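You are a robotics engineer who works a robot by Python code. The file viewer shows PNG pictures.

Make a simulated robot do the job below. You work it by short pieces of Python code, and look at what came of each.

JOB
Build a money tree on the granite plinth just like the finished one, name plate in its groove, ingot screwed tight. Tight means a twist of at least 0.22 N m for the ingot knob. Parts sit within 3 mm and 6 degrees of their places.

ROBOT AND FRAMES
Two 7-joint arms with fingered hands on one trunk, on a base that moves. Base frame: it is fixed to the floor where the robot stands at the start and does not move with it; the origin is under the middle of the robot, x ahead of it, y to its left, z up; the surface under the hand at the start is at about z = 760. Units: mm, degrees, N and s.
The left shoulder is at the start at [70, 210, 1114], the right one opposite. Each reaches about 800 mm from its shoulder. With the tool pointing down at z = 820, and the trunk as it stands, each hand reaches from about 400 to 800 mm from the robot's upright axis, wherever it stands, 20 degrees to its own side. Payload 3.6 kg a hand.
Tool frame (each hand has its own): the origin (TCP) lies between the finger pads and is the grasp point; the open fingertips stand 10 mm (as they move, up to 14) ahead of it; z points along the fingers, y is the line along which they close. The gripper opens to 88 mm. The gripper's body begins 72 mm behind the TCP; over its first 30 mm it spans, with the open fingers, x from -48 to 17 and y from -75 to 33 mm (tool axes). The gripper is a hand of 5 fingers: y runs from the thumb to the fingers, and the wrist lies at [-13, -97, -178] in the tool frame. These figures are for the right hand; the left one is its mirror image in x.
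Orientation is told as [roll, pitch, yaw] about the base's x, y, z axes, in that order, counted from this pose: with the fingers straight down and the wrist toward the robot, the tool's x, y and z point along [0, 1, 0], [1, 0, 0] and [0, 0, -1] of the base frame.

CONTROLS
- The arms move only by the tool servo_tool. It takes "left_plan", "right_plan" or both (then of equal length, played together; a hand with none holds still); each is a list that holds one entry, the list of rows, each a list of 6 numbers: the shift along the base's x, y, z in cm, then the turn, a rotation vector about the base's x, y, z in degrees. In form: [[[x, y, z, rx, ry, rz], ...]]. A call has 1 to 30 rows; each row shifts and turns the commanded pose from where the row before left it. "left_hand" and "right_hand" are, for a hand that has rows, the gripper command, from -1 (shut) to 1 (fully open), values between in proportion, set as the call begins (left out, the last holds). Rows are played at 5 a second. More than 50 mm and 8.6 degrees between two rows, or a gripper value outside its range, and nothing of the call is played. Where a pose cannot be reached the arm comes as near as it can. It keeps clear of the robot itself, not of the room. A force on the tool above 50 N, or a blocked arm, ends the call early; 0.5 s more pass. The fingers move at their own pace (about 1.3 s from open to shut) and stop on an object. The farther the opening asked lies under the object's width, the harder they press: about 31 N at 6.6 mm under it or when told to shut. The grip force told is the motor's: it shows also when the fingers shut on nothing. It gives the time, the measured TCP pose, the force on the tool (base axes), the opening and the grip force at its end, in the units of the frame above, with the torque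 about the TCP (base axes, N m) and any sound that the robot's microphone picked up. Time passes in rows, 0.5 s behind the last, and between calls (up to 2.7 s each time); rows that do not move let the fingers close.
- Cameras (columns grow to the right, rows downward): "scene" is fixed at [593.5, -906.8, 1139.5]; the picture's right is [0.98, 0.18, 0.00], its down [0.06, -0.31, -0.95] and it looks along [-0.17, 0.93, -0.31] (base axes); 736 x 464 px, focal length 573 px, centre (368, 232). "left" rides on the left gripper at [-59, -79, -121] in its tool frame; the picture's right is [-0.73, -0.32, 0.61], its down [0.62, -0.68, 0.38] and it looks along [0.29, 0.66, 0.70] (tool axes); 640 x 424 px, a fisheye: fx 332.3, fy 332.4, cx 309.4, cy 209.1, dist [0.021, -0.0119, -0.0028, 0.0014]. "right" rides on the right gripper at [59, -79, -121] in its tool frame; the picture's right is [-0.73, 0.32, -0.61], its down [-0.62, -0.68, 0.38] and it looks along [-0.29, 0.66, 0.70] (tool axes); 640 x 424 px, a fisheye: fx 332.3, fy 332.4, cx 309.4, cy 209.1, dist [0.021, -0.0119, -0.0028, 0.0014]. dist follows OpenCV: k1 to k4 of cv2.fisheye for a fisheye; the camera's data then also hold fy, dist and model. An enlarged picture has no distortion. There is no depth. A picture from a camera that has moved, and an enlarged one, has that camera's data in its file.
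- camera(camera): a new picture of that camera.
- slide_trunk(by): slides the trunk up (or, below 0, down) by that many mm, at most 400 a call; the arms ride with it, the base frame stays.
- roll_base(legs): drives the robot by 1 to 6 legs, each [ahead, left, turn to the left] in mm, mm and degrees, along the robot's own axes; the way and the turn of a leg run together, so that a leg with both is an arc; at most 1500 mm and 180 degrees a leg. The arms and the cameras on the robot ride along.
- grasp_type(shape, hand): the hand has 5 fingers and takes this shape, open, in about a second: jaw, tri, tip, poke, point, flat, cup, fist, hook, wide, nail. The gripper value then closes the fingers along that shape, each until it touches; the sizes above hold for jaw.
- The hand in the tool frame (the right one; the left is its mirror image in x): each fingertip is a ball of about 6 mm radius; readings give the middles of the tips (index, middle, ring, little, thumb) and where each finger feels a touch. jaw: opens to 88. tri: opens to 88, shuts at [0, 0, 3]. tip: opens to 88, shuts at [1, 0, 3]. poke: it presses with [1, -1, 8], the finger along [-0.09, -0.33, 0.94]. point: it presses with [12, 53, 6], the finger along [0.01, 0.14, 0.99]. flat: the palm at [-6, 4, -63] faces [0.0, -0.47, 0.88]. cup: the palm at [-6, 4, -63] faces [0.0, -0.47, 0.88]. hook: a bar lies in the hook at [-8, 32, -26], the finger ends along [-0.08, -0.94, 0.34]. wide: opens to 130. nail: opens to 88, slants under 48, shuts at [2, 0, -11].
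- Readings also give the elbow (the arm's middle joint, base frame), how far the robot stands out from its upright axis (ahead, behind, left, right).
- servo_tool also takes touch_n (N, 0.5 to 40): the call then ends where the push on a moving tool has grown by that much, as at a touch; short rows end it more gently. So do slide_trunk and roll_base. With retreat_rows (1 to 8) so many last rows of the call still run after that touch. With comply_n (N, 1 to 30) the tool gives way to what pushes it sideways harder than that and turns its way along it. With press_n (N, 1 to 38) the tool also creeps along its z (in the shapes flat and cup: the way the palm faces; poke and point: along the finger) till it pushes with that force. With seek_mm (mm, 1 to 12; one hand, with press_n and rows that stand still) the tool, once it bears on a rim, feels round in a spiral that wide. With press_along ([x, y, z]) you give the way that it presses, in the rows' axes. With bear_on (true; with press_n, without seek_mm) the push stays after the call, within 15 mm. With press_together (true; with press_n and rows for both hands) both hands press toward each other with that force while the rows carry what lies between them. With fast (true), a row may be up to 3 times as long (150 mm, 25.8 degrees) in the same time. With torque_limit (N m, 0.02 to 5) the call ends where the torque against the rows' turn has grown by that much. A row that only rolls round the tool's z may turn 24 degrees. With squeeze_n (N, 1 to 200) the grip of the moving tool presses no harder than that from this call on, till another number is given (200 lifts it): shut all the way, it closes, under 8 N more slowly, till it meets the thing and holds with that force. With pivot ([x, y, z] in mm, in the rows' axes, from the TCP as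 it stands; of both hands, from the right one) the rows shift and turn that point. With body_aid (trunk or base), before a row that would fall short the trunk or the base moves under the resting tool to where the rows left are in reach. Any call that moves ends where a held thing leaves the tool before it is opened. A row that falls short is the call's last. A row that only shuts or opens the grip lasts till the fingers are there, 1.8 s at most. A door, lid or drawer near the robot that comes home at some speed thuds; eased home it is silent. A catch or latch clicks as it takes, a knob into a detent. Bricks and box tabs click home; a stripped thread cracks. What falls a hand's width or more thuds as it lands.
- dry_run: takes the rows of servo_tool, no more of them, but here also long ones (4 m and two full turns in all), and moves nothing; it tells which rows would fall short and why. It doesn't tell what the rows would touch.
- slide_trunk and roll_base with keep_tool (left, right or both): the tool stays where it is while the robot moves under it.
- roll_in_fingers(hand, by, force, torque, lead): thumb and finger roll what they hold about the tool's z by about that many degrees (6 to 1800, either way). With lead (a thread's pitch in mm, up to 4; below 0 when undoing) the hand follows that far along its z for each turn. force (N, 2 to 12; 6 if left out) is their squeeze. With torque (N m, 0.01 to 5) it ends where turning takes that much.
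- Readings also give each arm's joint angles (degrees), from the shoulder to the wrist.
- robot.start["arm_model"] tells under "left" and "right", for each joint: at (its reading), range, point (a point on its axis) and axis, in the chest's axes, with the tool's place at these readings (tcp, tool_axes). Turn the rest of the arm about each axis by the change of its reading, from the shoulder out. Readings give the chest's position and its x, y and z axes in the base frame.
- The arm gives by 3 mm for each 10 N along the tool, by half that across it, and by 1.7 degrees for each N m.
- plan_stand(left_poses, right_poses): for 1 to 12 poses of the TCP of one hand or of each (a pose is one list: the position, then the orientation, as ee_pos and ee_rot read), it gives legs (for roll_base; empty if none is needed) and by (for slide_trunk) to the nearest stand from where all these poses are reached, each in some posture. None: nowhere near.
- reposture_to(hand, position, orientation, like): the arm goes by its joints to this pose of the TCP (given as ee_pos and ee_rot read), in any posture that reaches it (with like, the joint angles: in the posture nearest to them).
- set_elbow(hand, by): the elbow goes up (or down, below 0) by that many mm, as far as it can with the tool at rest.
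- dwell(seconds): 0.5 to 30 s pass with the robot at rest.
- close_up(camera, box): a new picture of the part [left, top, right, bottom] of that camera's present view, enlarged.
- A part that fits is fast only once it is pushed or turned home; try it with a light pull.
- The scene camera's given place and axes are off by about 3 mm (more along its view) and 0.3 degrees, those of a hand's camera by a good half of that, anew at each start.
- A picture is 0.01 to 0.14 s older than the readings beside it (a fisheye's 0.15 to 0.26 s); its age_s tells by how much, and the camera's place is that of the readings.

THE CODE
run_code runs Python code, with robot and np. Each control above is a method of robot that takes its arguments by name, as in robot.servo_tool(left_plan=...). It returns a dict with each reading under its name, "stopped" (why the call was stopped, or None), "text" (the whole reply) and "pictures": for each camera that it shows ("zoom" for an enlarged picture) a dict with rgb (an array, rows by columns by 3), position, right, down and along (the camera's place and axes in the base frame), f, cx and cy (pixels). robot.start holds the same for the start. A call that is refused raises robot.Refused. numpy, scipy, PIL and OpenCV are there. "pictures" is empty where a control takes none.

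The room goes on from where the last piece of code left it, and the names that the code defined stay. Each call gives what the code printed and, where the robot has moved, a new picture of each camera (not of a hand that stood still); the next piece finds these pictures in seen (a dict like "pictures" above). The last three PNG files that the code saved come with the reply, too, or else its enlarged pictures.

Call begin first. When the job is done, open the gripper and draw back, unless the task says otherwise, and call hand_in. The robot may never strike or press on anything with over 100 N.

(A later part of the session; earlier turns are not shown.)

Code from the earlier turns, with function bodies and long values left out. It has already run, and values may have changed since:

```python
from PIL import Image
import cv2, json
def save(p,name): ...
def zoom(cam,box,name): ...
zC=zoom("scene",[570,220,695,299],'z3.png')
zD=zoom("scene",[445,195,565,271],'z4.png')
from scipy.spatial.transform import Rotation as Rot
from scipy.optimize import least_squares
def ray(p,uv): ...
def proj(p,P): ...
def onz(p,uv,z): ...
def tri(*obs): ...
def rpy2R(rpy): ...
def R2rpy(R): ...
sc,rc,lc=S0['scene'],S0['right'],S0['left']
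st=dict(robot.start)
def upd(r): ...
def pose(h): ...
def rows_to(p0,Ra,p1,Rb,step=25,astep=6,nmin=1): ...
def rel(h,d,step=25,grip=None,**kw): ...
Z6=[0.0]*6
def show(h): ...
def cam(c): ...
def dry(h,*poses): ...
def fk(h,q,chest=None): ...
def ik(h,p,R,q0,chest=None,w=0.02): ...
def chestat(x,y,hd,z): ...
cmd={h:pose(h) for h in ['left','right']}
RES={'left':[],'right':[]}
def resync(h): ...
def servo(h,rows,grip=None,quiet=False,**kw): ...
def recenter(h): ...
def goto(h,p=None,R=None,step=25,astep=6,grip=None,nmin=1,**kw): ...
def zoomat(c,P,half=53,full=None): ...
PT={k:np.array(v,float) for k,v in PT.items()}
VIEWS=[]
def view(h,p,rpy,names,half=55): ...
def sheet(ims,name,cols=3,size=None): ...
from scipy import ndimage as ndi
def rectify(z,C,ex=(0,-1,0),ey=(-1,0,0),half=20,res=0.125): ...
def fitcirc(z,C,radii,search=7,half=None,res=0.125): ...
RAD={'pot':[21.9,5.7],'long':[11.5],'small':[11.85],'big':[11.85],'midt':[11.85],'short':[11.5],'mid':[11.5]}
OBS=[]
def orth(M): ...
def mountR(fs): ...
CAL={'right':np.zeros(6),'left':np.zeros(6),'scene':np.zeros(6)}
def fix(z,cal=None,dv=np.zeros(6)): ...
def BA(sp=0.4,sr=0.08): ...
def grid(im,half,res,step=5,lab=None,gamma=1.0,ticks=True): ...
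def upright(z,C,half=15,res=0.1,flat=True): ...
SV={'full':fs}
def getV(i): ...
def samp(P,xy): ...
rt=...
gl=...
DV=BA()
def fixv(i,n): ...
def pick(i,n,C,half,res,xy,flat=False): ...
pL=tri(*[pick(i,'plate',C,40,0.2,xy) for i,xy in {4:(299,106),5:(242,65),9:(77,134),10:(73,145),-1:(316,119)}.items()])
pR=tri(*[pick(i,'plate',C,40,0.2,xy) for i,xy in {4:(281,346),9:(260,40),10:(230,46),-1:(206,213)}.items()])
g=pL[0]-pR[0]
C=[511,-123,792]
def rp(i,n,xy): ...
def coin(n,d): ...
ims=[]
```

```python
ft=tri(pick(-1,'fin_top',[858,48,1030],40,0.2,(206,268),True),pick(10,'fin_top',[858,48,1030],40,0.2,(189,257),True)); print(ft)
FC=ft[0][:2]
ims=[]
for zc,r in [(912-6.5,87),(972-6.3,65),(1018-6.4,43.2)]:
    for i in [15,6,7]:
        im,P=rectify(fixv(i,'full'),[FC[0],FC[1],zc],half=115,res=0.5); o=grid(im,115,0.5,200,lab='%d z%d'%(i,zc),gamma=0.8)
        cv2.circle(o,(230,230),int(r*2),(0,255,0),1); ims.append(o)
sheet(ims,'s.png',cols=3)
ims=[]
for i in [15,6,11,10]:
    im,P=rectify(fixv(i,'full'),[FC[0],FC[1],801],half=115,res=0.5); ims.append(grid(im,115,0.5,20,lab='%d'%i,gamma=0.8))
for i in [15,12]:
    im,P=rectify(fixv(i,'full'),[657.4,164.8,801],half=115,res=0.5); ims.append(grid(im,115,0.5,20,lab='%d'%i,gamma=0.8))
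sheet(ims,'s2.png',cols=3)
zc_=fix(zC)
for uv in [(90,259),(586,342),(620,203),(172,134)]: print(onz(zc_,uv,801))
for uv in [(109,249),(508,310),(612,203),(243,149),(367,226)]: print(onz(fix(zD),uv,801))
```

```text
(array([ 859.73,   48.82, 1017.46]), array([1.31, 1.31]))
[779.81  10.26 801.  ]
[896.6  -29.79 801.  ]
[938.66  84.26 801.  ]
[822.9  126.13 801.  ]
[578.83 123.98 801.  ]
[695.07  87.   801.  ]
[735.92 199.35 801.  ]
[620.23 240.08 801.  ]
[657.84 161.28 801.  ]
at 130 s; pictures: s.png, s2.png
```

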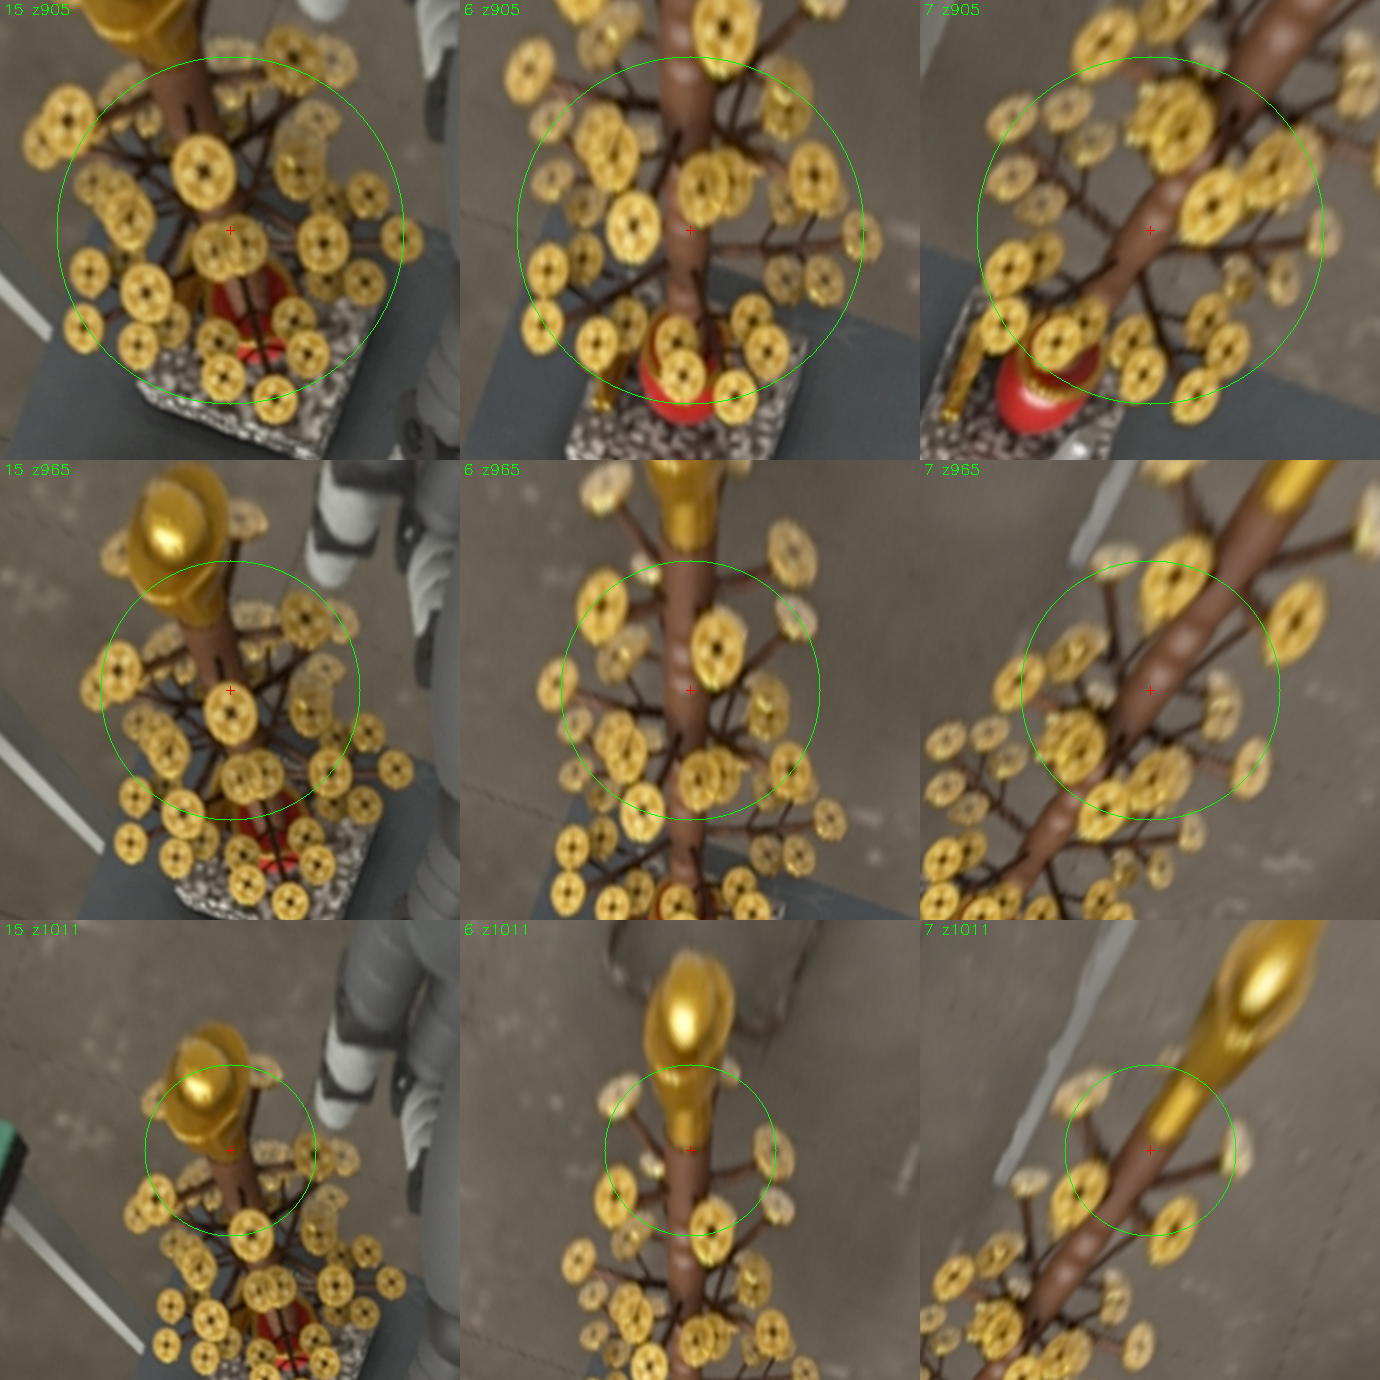

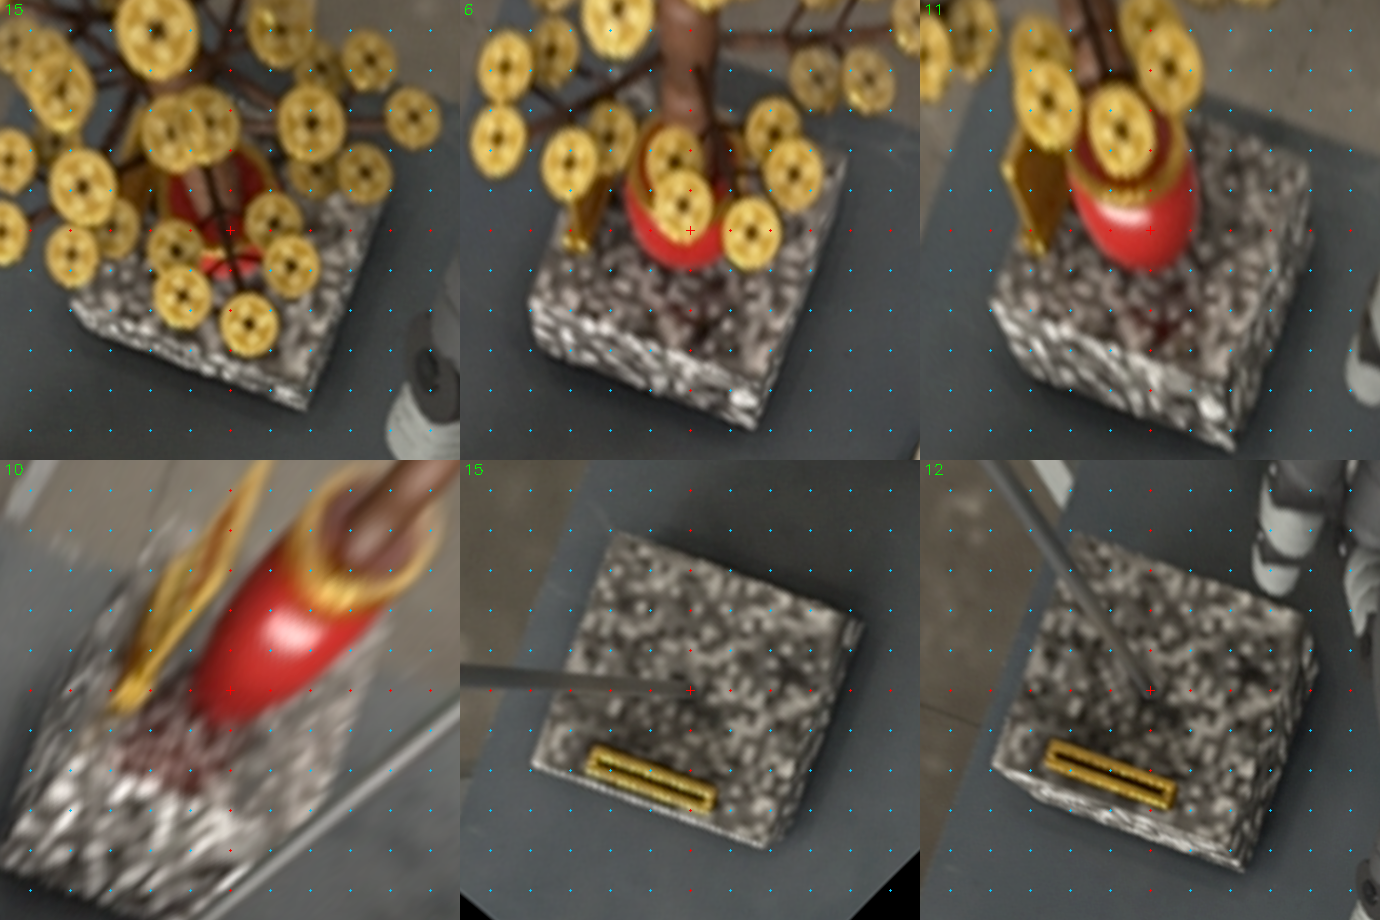

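```python
def snap(c,P,half=55):
    f=cam(c)
    if c!='scene': f['cmd']=cmd[c]; f['meas']=pose(c)
    f['cam']=c
    return zoomat(c,np.array(P,float),half,f)
LC=fix(VIEWS[10]['full'])['position']; print(LC)
p=np.array([610,50,1030.]); yaw=np.degrees(np.arctan2(p[1]-LC[1],p[0]-LC[0])); print(yaw)
goto('right',[640,20,1100],rpy2R([25,0,-20]))
print(dry('right',(p,rpy2R([25,0,-40])))['text'])
goto('right',p,rpy2R([25,0,-40])); show('right')
ims=[]
for sh,g in [('tip',-0.45),('tri',-0.45),('tri',0.42),('jaw',0.42)]:
    upd(robot.grasp_type(shape=sh,hand='right')); servo('right',[Z6],grip=g); upd(robot.dwell(seconds=0.5))
    pp,R=cmd['right']; C=pp+np.array([0,0,35])
    z=snap('left',C,90); im,P=rectify(fix(z),C,-R[:,0]*0+np.cross(R[:,1],[0,0,1]),(0,0,-1),half=80,res=0.35); ims.append(grid(im,80,0.35,10,lab=sh+str(g),gamma=0.55))
    z=snap('scene',C,55); im,P=rectify(fix(z),C,np.cross(fix(z)['along'],[0,0,1]),(0,0,-1),half=80,res=0.35); ims.append(grid(im,80,0.35,10,lab=sh+str(g),gamma=0.55))
    print(sh,g,st['right_opening'],st['right_fingertips'])
sheet(ims[0::2]+ims[1::2],'s.png',cols=4)
```

```text
[ 436.96  428.57 1044.76]
-65.43498620244404
every row is in reach
right fingertips at the last pose, as now bent (base frame): [[646.0, 20.0, 1029.0], [592.0, 35.0, 1063.0], [579.0, 25.0, 1064.0], [572.0, 17.0, 1065.0], [571.0, 83.0, 1030.0]]
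right pos [611.0, 50.6, 1027.8] rot [24.9, -0.4, -40.0] F [-0.2, -0.2, 0.9] T [0.02, -0.03, 0.04] open 80.3 gf 0.1 q [112.5, 19.3, -116.2, 115.1, 59.7, -81.5, 154.5] t 134.9
tip -0.45 22.4 [[0.0, 17.9, 4.3], [-6.7, -3.1, -38.7], [-20.1, -6.4, -46.8], [-30.3, -6.2, -52.0], [0.0, -19.6, 2.9]]
tri -0.45 24.5 [[7.0, 18.4, 2.9], [-7.4, 17.8, 3.8], [-20.1, -6.4, -46.8], [-30.8, -7.2, -51.1], [0.0, -19.7, 3.4]]
tri 0.42 61.5 [[7.0, 37.2, 3.3], [-8.5, 36.7, 4.0], [-21.1, -6.2, -46.7], [-30.6, -7.3, -50.9], [-0.6, -38.5, 2.3]]
jaw 0.42 64.2 [[4.4, 36.8, 4.0], [-9.3, 36.6, 3.7], [-23.5, 36.6, -0.5], [-36.5, 39.0, -12.3], [-0.1, -38.1, 2.7]]
at 147 s; pictures: scene, right, s.png
```

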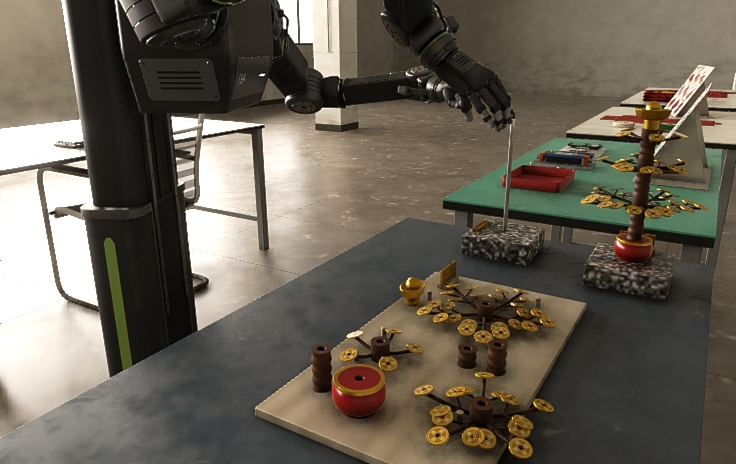

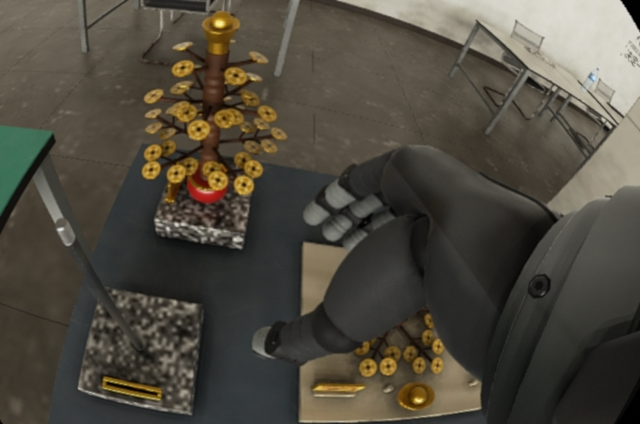

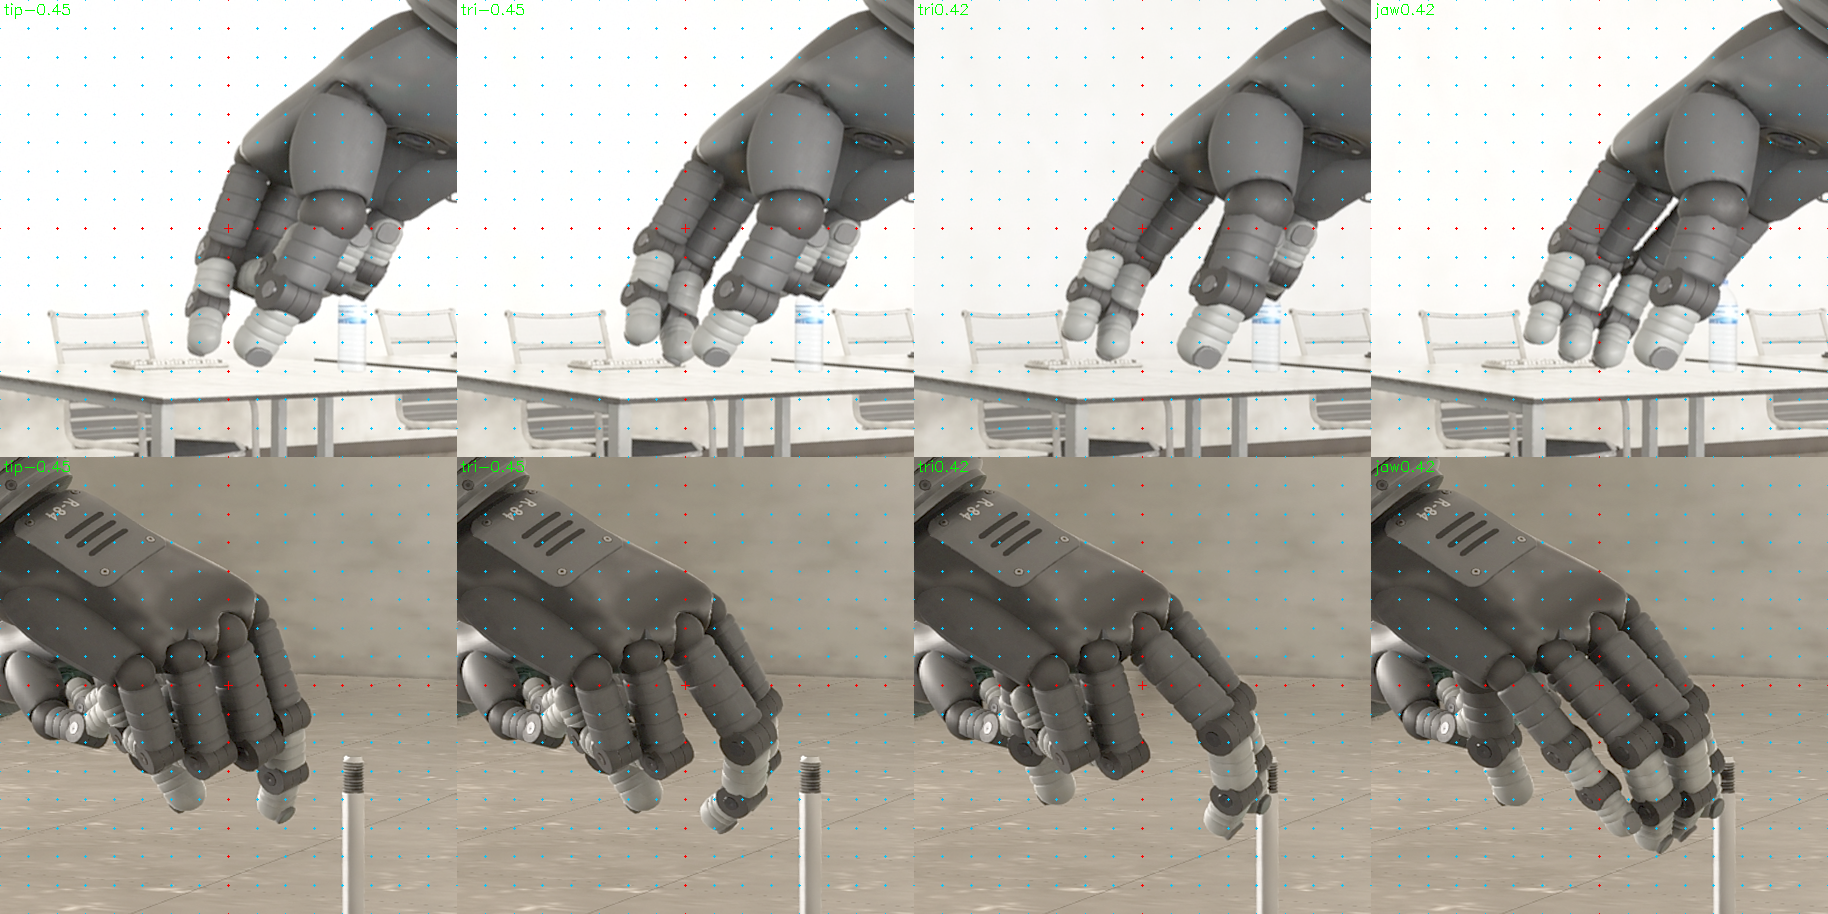

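```python
upd(robot.grasp_type(shape='tri',hand='right')); servo('right',[Z6],grip=-0.68)
goto('right',[600,-100,1000],rpy2R([20,0,0]))
pp,R=cmd['right']; upd(robot.dwell(seconds=0.5)); z=snap('scene',pp+[0,0,35],60); im,P=rectify(fix(z),pp+[0,0,35],R[:,1],(0,0,-1),half=70,res=0.25); Image.fromarray(grid(im,70,0.25,10,gamma=0.55)).save('hand.png'); print(st['right_opening'],st['right_fingertips'])
names=['pot','long','small','big','midt','short','mid']; n0=len(VIEWS)
view('right',[580,-270,930],[25,0,-55],names)
view('right',[520,-300,930],[0,-25,-40],names)
view('right',[580,-290,930],[-15,-10,10],names)
view('right',[600,-260,920],[10,15,40],names)
view('right',[560,-260,930],[35,5,50],names)
sheet([V['full'] for V in VIEWS[n0:]],'s.png',cols=3,size=480)
ims=[]; NEW=[]
for i in range(n0,len(VIEWS)):
    V=VIEWS[i]
    for n in names:
        if n in V:
            zf=fix(V[n]); Q,sco,o=fitcirc(zf,PT[n],[r for r in (RAD[n] if n!='pot' else [22.3])],search=4)
            NEW.append((n,i,V[n],proj(zf,Q))); o=cv2.resize(o,(160,160),interpolation=cv2.INTER_AREA); cv2.putText(o,f'{n}{i}',(3,14),0,0.5,(255,255,255)); ims.append(o); print(n,i,Q-PT[n],round(float(sco),2))
sheet(ims,'s2.png',cols=8)
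```

```text
12.7 [[6.6, 13.4, 2.6], [-6.9, 13.7, 4.4], [-20.8, -5.9, -46.2], [-29.8, -6.9, -51.8], [0.0, -14.2, 3.5]]
16 [580, -270, 930] [25, 0, -55] [ 0.4  -0.2  -2.3  -0.28  0.05 -0.1 ] [95.6, 78.5, -121.5, 129.8, 27.0, -71.9, 138.5] ['pot', 'long', 'small', 'big', 'midt', 'short', 'mid']
resync, off by [35.4 16.  -2.2]
17 [520, -300, 930] [0, -25, -40] None [113.9, 73.4, -145.9, 134.8, 20.6, -80.8, 138.6] ['pot', 'big', 'midt', 'short', 'mid']
18 [580, -290, 930] [-15, -10, 10] [-0.6   2.    0.8  -0.21  0.06 -0.13] [109.2, 85.4, -132.9, 129.1, 22.9, -52.4, 63.5] ['small', 'big', 'midt', 'short', 'mid']
19 [600, -260, 920] [10, 15, 40] [-1.4   3.   -0.1  -0.28  0.03 -0.25] [105.9, 68.5, -124.2, 95.9, 108.7, -50.4, -12.7] ['small', 'big', 'short', 'mid']
20 [560, -260, 930] [35, 5, 50] [ 0.1   1.4   0.4  -0.05 -0.22 -0.18] [91.9, 72.1, -114.5, 84.1, 143.0, -62.8, -42.4] ['small', 'big', 'short', 'mid']
pot 16 [-0.12  1.88  0.  ] 1.45
long 16 [-0.62  0.68  0.  ] 2.16
small 16 [-0.18  1.3   0.  ] 1.22
big 16 [0.05 2.07 0.  ] 1.71
midt 16 [ 2.25 -2.23  0.  ] 0.67
short 16 [-0.1   1.57  0.  ] 1.85
mid 16 [-0.15  1.62  0.  ] 2.28
pot 17 [0.38 2.07 0.  ] 2.08
big 17 [-0.8   0.15  0.  ] 1.76
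midt 17 [-0.38  1.9   0.  ] 1.4
short 17 [-0.48  0.95  0.  ] 1.97
mid 17 [-0.75  1.07  0.  ] 2.31
small 18 [ 0.38 -1.18  0.  ] 1.91
big 18 [-1.02 -1.88  0.  ] 1.77
midt 18 [-0.38  0.55  0.  ] 1.78
short 18 [-0.58 -0.82  0.  ] 1.99
mid 18 [-0.98 -0.65  0.  ] 2.32
small 19 [ 1.4  -1.38  0.  ] 1.74
big 19 [ 0.38 -0.68  0.  ] 1.62
short 19 [ 0.95 -0.75  0.  ] 1.74
mid 19 [ 0.75 -0.75  0.  ] 1.25
small 20 [ 0.5  -1.93  0.  ] 1.84
big 20 [-0.25  1.68  0.  ] 1.28
short 20 [ 0.02 -1.38  0.  ] 2.01
mid 20 [-0.23 -1.12  0.  ] 2.31
at 166 s; pictures: scene, right, hand.png, s.png, s2.png
```

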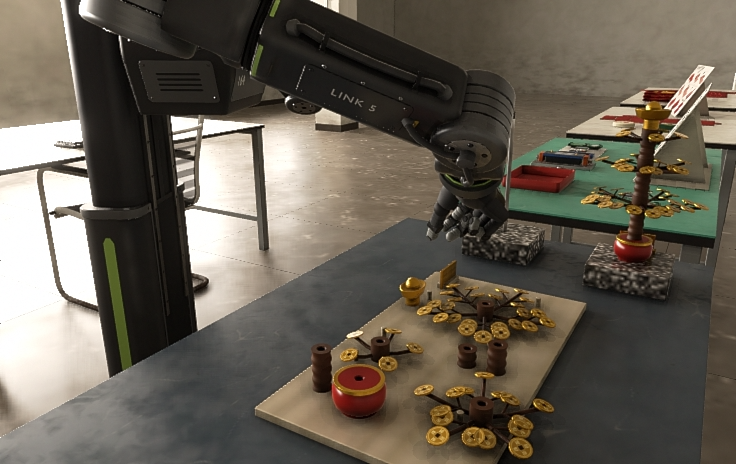

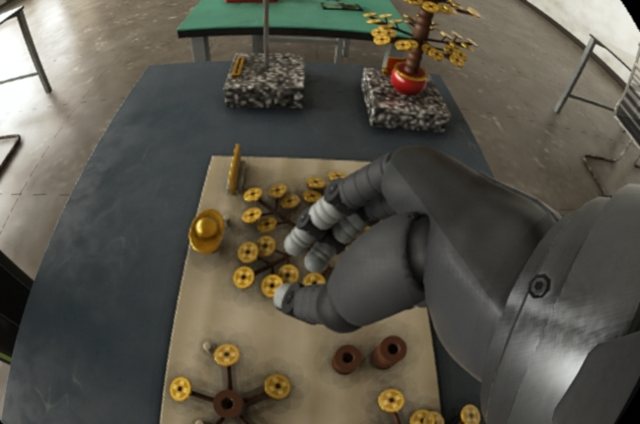

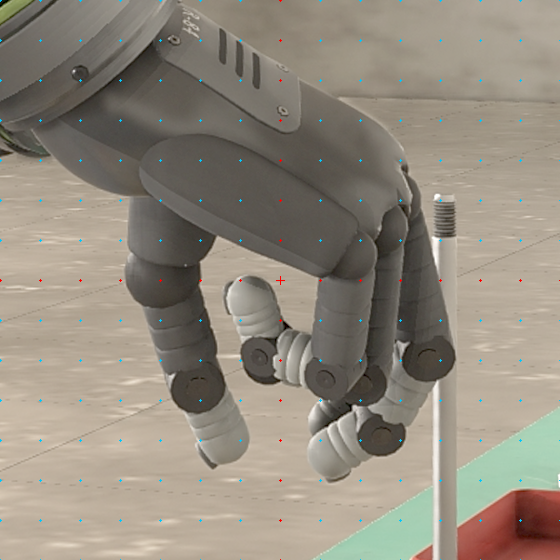

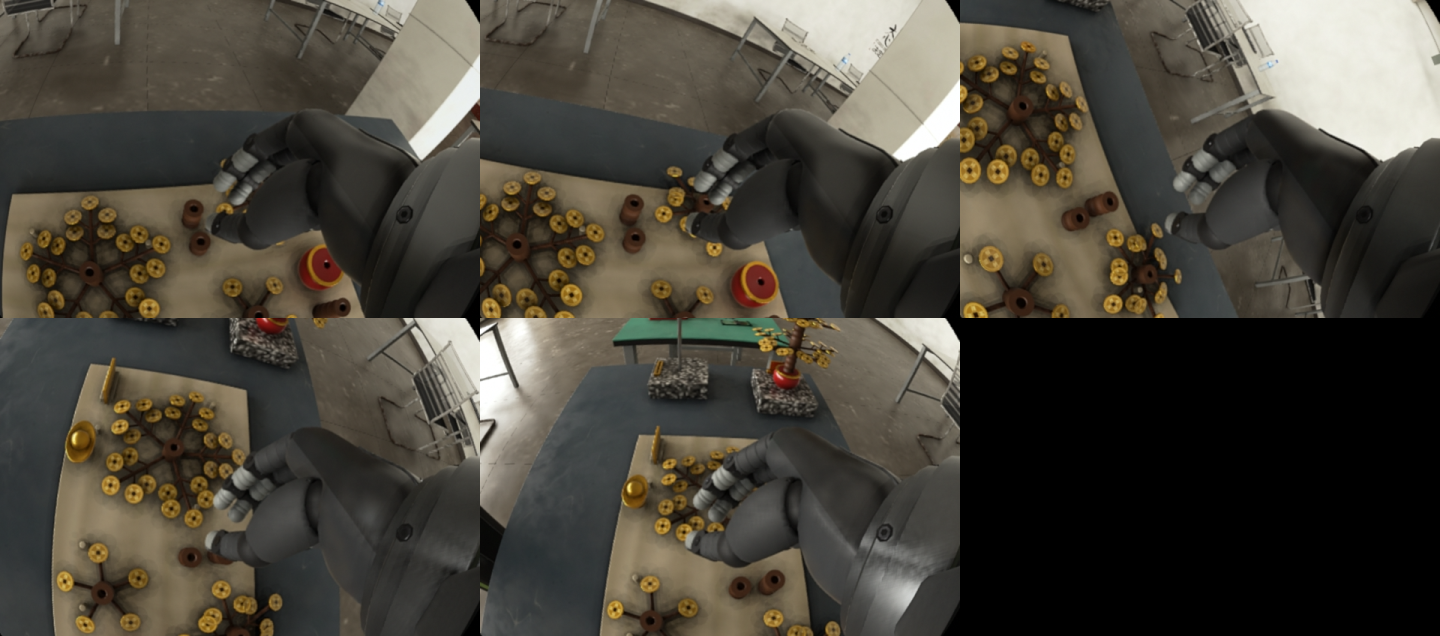

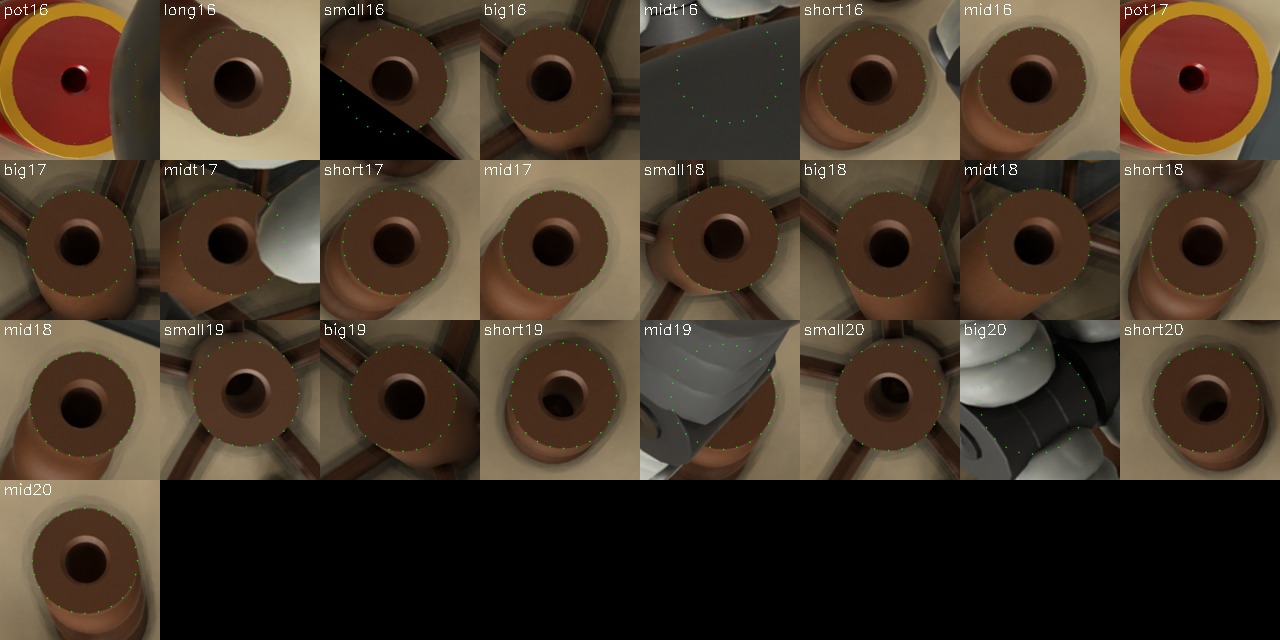

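```python
OBS+= [o for o in NEW if (o[0],o[1]) not in {('midt',16),('mid',19),('big',20),('small',16)}]
def seg_of(i): return 0 if i in range(0,6) or i in range(11,17) else (1 if i in range(6,11) else 2)
def BA2(sp=0.35,sr=0.08):
    nm=sorted({o[0] for o in OBS}); vs=sorted({o[1] for o in OBS if o[1]>=0}); cs=['right','left','scene']
    x0=np.r_[np.concatenate([PT[n] for n in nm]),np.concatenate([CAL[c] for c in cs]),np.zeros(6*len(vs)),np.zeros(18)]
    meas={v:np.r_[VIEWS[v]['full']['meas'][0]-VIEWS[v]['full']['cmd'][0],Rot.from_matrix(VIEWS[v]['full']['meas'][1]@VIEWS[v]['full']['cmd'][1].T).as_rotvec(degrees=True)] for v in vs}
    def un(x):
        P={n:x[3*i:3*i+3] for i,n in enumerate(nm)}; k=3*len(nm)
        cal={c:x[k+6*i:k+6*i+6] for i,c in enumerate(cs)}; k+=18
        dv={v:x[k+6*i:k+6*i+6] for i,v in enumerate(vs)}; dv[-1]=np.zeros(6); return P,cal,dv,x[-18:].reshape(3,6)
    def res(x):
        P,cal,dv,sg=un(x); out=[]
        for n,i,z,uv in OBS:
            zz=fix(z,cal,dv[i]); o,d=ray(zz,uv); D=P[n]-o; e=D-d*np.dot(D,d); out.append(e/(0.1+np.linalg.norm(D)*2e-4))
        for c in cs: out.append(cal[c]/(np.r_[[4]*3,[.3]*3] if c=='scene' else np.r_[[1.8]*3,[.2]*3]))
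        for v in vs: out.append((dv[v]-sg[seg_of(v)])/np.r_[[sp]*3,[sr]*3]); out.append((dv[v]-meas[v])/np.r_[[.8]*3,[.13]*3])
        return np.concatenate(out)
    s=least_squares(res,x0,loss='soft_l1',f_scale=2.0); P,cal,dv,sg=un(s.x)
    PT.update({n:p.copy() for n,p in P.items()}); CAL.update({c:v.copy() for c,v in cal.items()})
    print('cost',s.cost,'nobs',len(OBS)); print(cal); print('seg',sg)
    cov=np.linalg.inv(s.jac.T@s.jac); k=3*len(nm); print('sd',np.sqrt(np.diag(cov))[k:k+18])
    for v in vs: print(v,dv[v]-sg[seg_of(v)])
    for n in nm: print(n,P[n])
    return dv,sg
# keep pixel picks for the plate before the calibration changes
C=[548,-22,788]
for nme,d in (('pL',{4:(299,106),5:(242,65),9:(77,134),10:(73,145),-1:(316,119)}),('pR',{4:(281,346),9:(260,40),10:(230,46),-1:(206,213)})):
    for i,xy in d.items(): OBS.append((nme,i,getV(i)['plate'],pick(i,'plate',C,40,0.2,xy)[1]))
PT['pL']=pL[0]; PT['pR']=pR[0]; C=[511,-123,792]
for i,xy in {0:(207,180),4:(208,199),5:(213,178),10:(189,166),-1:(206,170)}.items(): OBS.append(('irim',i,getV(i)['ingot'],pick(i,'ingot',C,40,0.2,xy)[1]))
PT['irim']=np.array([512.5,-125,799.])
DV,SG=BA2()
```

```text
cost 96.47203012347121 nobs 102
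{'right': array([ 2.8 , -1.69, -1.73, -0.01, -0.07, -0.1 ]), 'left': array([-2.07,  1.89, -3.2 , -0.31, -0.04, -0.  ]), 'scene': array([-0.64, -7.86,  1.27,  0.29,  0.19, -0.02])}
seg [[-0.42  0.74 -1.38 -0.08 -0.16  0.02]
 [ 0.36  1.19  0.72  0.08  0.13 -0.01]
 [-0.19  1.64  0.38 -0.14 -0.01 -0.17]]
sd [0.41 0.39 0.5  0.07 0.06 0.06 0.65 0.87 0.74 0.1  0.08 0.09 1.02 0.94 1.16 0.06 0.09 0.05]
0 [ 0.13 -0.31 -0.21 -0.1   0.03 -0.  ]
1 [ 0.02 -0.19 -0.13  0.02 -0.04  0.11]
2 [-0.16  0.49  0.15  0.02  0.03  0.05]
3 [ 1.12  0.09  0.28  0.17 -0.06  0.05]
4 [ 0.04 -0.11  0.93  0.09 -0.06 -0.05]
5 [-0.71  0.41 -0.28  0.17  0.07 -0.16]
6 [ 0.42 -0.6  -0.24  0.1  -0.12 -0.06]
7 [-0.24  0.29 -0.08  0.04  0.13 -0.  ]
8 [-0.09  0.22  0.18 -0.14 -0.01 -0.03]
9 [ 0.05 -0.02 -0.03  0.03 -0.02  0.09]
10 [-0.1  -0.01  0.16 -0.06  0.02  0.01]
11 [ 0.23 -0.3   0.08 -0.07 -0.05 -0.01]
12 [-0.13  0.5   0.04  0.03  0.02 -0.02]
13 [-0.27  0.1  -0.07 -0.09 -0.01  0.03]
14 [-0.04  0.1   0.09 -0.19 -0.02 -0.04]
15 [-0.13 -0.32 -0.31  0.06  0.08  0.02]
16 [ 0.21 -0.32 -0.24 -0.1   0.02 -0.01]
17 [ 0.09 -0.24 -0.08  0.04  0.06  0.09]
18 [-0.06  0.2   0.56  0.01  0.01  0.02]
19 [-0.27 -0.17 -0.33 -0.12  0.   -0.07]
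20 [ 0.24  0.21 -0.06  0.05 -0.07 -0.03]
big [ 620.16 -156.29  794.12]
gL [623.07 210.8  807.09]
gR [602.78 154.05 807.38]
irim [ 513.02 -123.74  799.21]
long [ 436.33 -364.34  819.67]
mid [ 632.36 -294.26  805.97]
midt [ 614.14 -398.83  793.87]
pL [571.52 -12.89 802.32]
pR [551.81 -64.11 802.22]
pot [ 485.41 -393.94  805.69]
rodtop [ 657.77  166.07 1029.53]
short [ 597.49 -284.34  791.96]
small [ 490.81 -289.23  793.67]
at 166 s; pictures: none, as the robot has not moved
```

```python
def shiftcmd(h,m):
    p,R=cmd[h]; cmd[h]=(p+m[:3],Rot.from_rotvec(m[3:],degrees=True).as_matrix()@R); RES[h]=[x-m for x in RES[h]]
shiftcmd('right',SG[2]); shiftcmd('left',SG[1])
PT['plate']=(PT['pL']+PT['pR'])/2; PT['groove']=(PT['gL']+PT['gR'])/2
def yawof(a,b): g=a-b; return np.degrees(np.arctan2(g[1],g[0]))-90
YP=yawof(PT['pL'],PT['pR']); YG=yawof(PT['gL'],PT['gR']); print(PT['plate'],YP,PT['groove'],YG)
def hdir(y): return np.array([-np.sin(np.radians(y)),np.cos(np.radians(y)),0])
def ydir(y): return np.array([np.cos(np.radians(y)),np.sin(np.radians(y)),0])
UP=np.array([0,0,1.])
def g_of(op): return op/44-1
Gp=PT['plate']-11*hdir(YP)-5*UP
goto('right',[570,-120,930],rpy2R([20,0,0]))
goto('right',Gp+60*UP,rpy2R([20,0,YP]),grip=g_of(20)); show('right')
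goto('right',Gp+20*UP,step=10); show('right'); print(np.array(RES['right']))
def look(P,half=35,res=0.15,cams=('right','left','scene'),name='s.png',step=5,marks=(),gamma=0.8,flat=False):
    upd(robot.dwell(seconds=0.5)); ims=[]; Z={}
    for c in cams:
        f0=fix(dict(lc if c!='scene' else sc,cam=c,cmd=cmd.get(c))); dist=np.linalg.norm(np.array(P)-f0['position'])
        z=snap(c,P,max(39 if c=='scene' else 53,1.25*half/dist*f0['f']*(1 if c=='scene' else 1.15))); Z[c]=z
        if z is None: continue
        im,PP,ex=upright(z,P,half,res,flat=flat and c!='right'); o=grid(im,half,res,step,lab=c,gamma=gamma)
        zz=fix(z); n=o.shape[0]; e1=(PP[0,1]-PP[0,0])/res; e2=(PP[1,0]-PP[0,0])/res; nn=np.cross(e1,e2)
        for M in marks:
            d=np.array(M)-zz['position']; X=zz['position']+d*np.dot(np.array(P)-zz['position'],nn)/np.dot(d,nn)-P
            cv2.circle(o,(int(round((n-1)/2+X@e1/res)),int(round((n-1)/2+X@e2/res))),2,(0,255,0),-1)
        ims.append(o); Z[c+'_P']=PP
    sheet(ims,name,cols=len(ims)); return Z
def tips(h='right',idx=(0,1,4)):
    p,R=cmd[h]; return [p+R@np.array(st[h+'_fingertips'][i]) for i in idx]
Z=look(PT['plate']+5*UP,40,0.16,marks=[PT['pL'],PT['pR']]+tips())
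```

```text
[561.66 -38.5  802.27] -21.042059470588796 [612.92 182.43 807.24] -19.67491245012728
right pos [556.1, -48.2, 858.3] rot [19.8, 0.0, -21.2] F [-0.4, -0.1, -0.5] T [-0.03, 0.01, 0.0] open 17.7 gf 0.1 q [75.1, 46.2, -111.0, 125.1, 18.7, -74.3, 131.8] t 170.5
right pos [556.3, -48.3, 817.6] rot [19.8, 0.0, -21.1] F [-0.2, 0.1, -1.1] T [-0.02, 0.03, 0.0] open 17.7 gf 0.1 q [71.2, 44.2, -113.0, 120.0, 13.9, -71.3, 134.3] t 171.9
[[-0.41  0.36  0.42 -0.07  0.07  0.04]
 [-1.21  1.36 -0.48 -0.14  0.04 -0.07]
 [ 0.29 -0.24  0.02  0.09 -0.21 -0.01]
 [-1.4   2.2   1.   -0.3   0.1  -0.3 ]
 [-1.61  0.57  1.03 -0.19  0.07 -0.16]
 [-1.41  0.47  0.33 -0.19  0.07 -0.06]]
at 172 s; pictures: scene, right, s.png
```

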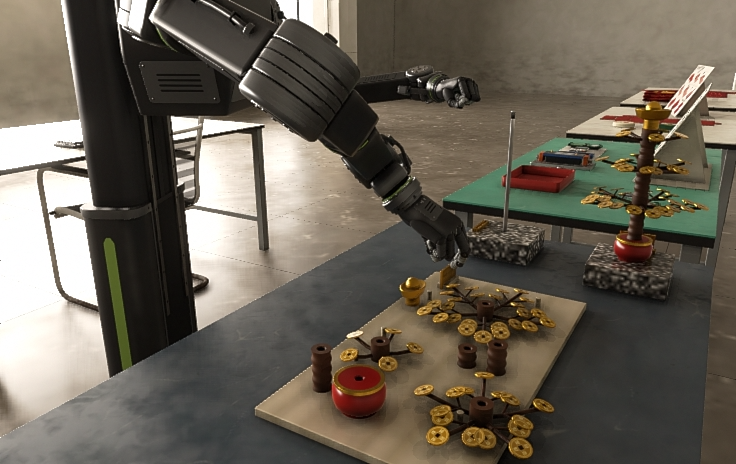

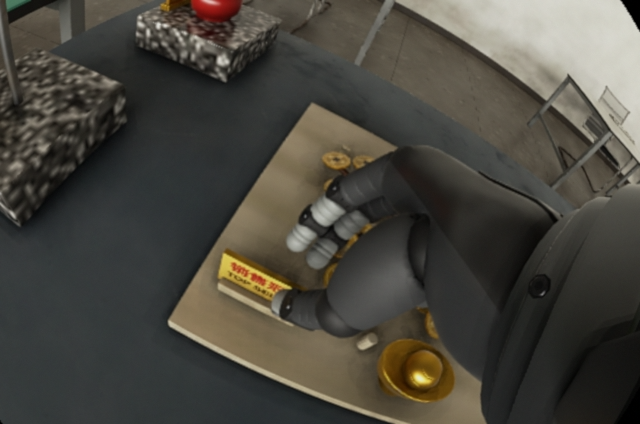

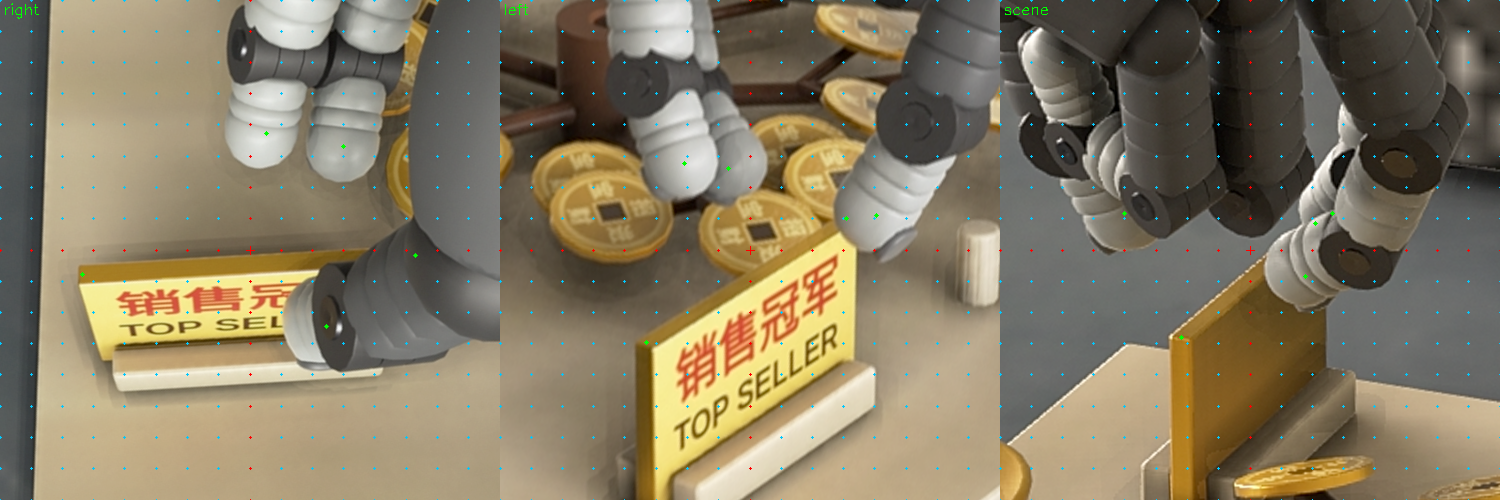

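```python
shiftcmd('right',np.array([-1.0,0.5,0.2,-0.15,0,-0.1]))
goto('right',Gp,rpy2R([20,0,YP]),step=5,touch_n=4); show('right')
r=servo('right',[Z6]*8,grip=-1,squeeze_n=14); print(r['text'])
Z=look(PT['plate']-10*UP,40,0.16,marks=[PT['pL'],PT['pR']]+tips())
```

```text
right pos [557.6, -49.4, 797.7] rot [19.9, 0.0, -21.2] F [-0.2, 0.9, -0.2] T [0.02, -0.03, -0.03] open 17.7 gf 0.2 q [68.6, 43.2, -113.2, 117.0, 11.4, -69.8, 135.2] t 173.9
clock: 176.2
left_ee_pos: [575.9, 363.1, 1004.1]
left_ee_rot: [-15.2, -44.7, -35.7]
left_wrist_force: [0.3, 0.8, -0.1]
left_mean force: [0.02, 0.14, -0.06]
left_wrist_torque: [0.04, 0.01, 0.01]
left_opening: 0.2
left_finger_force: 0.0
left_shape: fist
left_fingertips: [[-4.5, -4.0, -48.0], [7.1, -5.4, -48.1], [20.9, -8.4, -53.2], [30.4, -9.5, -55.5], [-16.4, 15.2, -16.1]]
left_joint angles: [5.8, 57.3, -2.4, 97.6, 131.0, -47.3, -61.9]
left_elbow: [163.9, 508.7, 1033.2]
right_ee_pos: [557.8, -49.6, 798.0]
right_ee_rot: [19.9, 0.0, -21.1]
right_wrist_force: [0.3, 0.0, 0.2]
right_mean force: [0.11, 0.09, 0.21]
right_wrist_torque: [0.01, -0.04, 0.05]
right_opening: 0.0
right_finger_force: 14.0
right_shape: tri
right_fingertips: [[5.7, 5.6, 3.3], [-12.1, 4.9, 4.0], [-21.1, -6.0, -53.5], [-31.5, -5.9, -58.9], [-0.7, -4.7, 2.6]]
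right_touch: [[5.5, 3.5, 2.8], [-12.3, 2.0, 4.2], -, -, [-0.6, -2.2, 3.3]]
right_joint angles: [68.6, 43.3, -113.2, 117.0, 11.3, -69.7, 135.1]
right_elbow: [413.5, -342.6, 1095.3]
right joints allow a turn about the tool's z of: [50.0, -350.0]
trunk travel left (down, up): [-732.0, 208.0]
robot x, y, heading: [84.5, 34.7, 4.7]
stands out: [544.0, 267.0, 538.0, 472.0]
chest position: [90.6, 34.3, 1194.7]
chest axes: [[0.9963, 0.0861, -0.0024], [-0.0861, 0.9963, -0.0007], [0.0023, 0.0009, 1.0]]
at 177 s; pictures: scene, right, s.png
```

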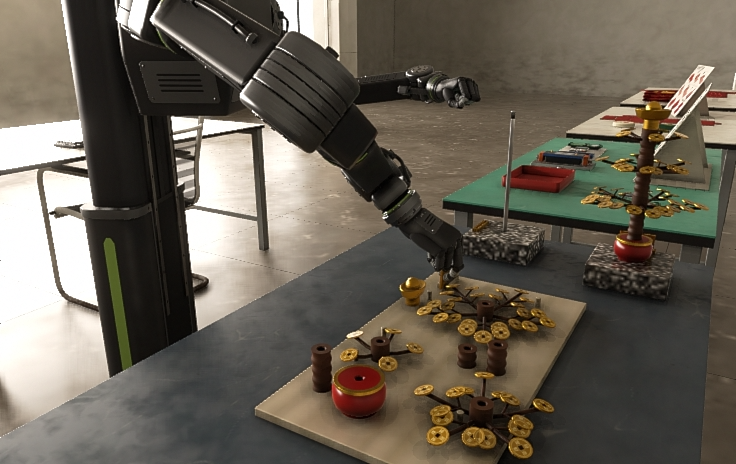

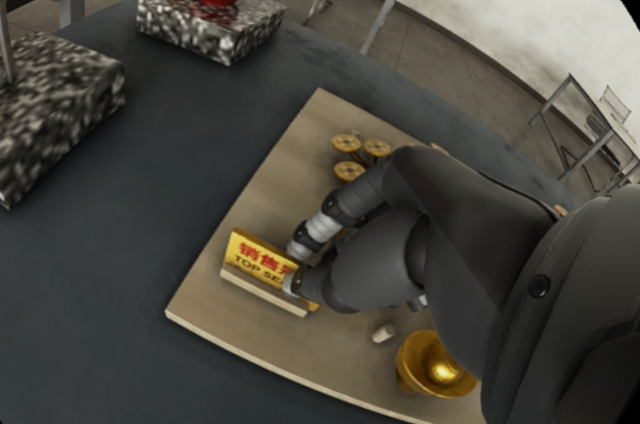

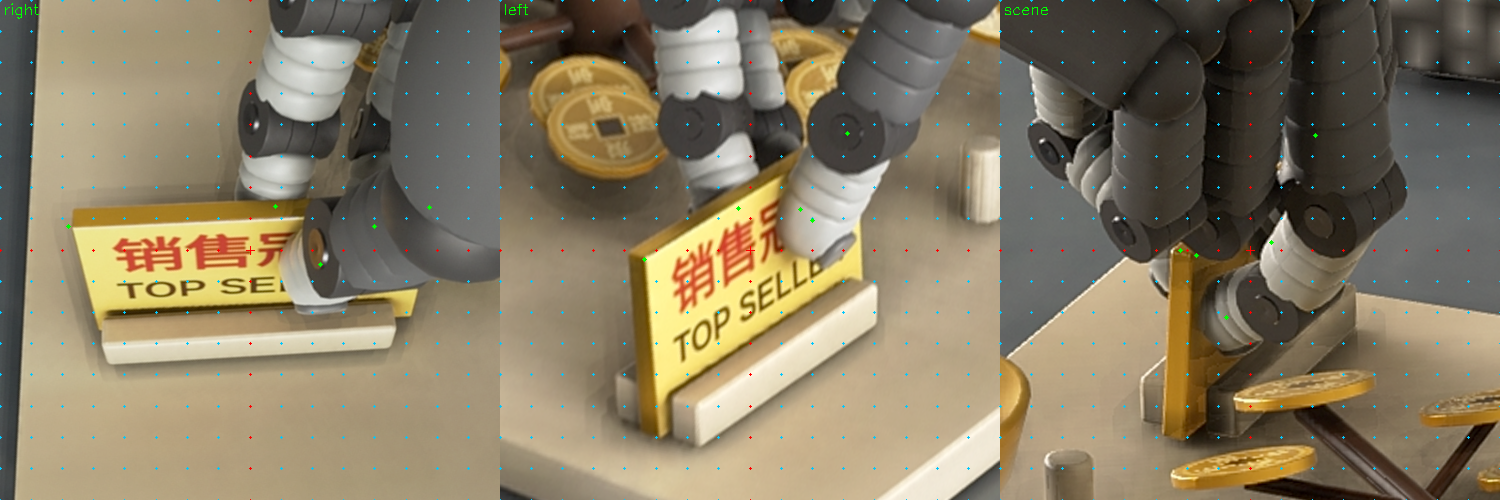

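```python
rel('right',[0,0,20],step=4); show('right')
rel('right',[0,0,50],step=15)
Gg=PT['groove']-11*hdir(YG)+(833-807.2-5)*UP; print(Gg)
print(dry('right',(Gg+[-15,-30,40],rpy2R([20,0,YG])),(Gg,rpy2R([20,0,YG])))['text'])
goto('right',Gg+45*UP-25*ydir(YG)-20*hdir(YG),rpy2R([20,0,YG]),step=20); show('right'); print(st['right_fingertips'],st.get('right_touch'))
def platepts():
    p,R=cmd['right']; Rg=rpy2R([20,0,YP])
    return [p+R@Rg.T@(X-Gp) for X in (PT['pL'],PT['pR'],PT['pL']-32*UP,PT['pR']-32*UP)]
pp=platepts(); Z=look(np.mean(pp,0),40,0.14,marks=pp)
```

```text
right pos [557.6, -48.6, 818.3] rot [19.8, 0.0, -21.2] F [0.4, -1.0, 0.4] T [0.0, -0.03, 0.01] open 0.0 gf 13.5 q [71.0, 44.3, -112.9, 119.8, 13.7, -71.1, 134.2] t 178.3
[609.22 172.07 828.04]
every row is in reach
right fingertips at the last pose, as now bent (base frame): [[616.0, 179.0, 829.0], [613.0, 167.0, 823.0], [592.0, 138.0, 873.0], [588.0, 127.0, 874.0], [603.0, 175.0, 826.0]]
right pos [577.7, 161.1, 872.7] rot [20.0, 0.0, -19.8] F [0.5, 0.3, -0.4] T [0.02, -0.02, 0.01] open 0.0 gf 13.7 q [84.7, 5.1, -113.6, 97.8, 38.1, -76.7, 141.2] t 182.6
[[8.8, 6.6, 3.5], [-10.9, 4.9, 2.9], [-20.9, -4.0, -55.5], [-30.9, -3.2, -58.6], [-1.2, -6.2, 3.3]] [[9.0, 2.3, 2.8], [-10.7, 1.3, 2.4], None, None, [-0.7, -2.1, 2.4]]
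at 183 s; pictures: scene, right, s.png
```

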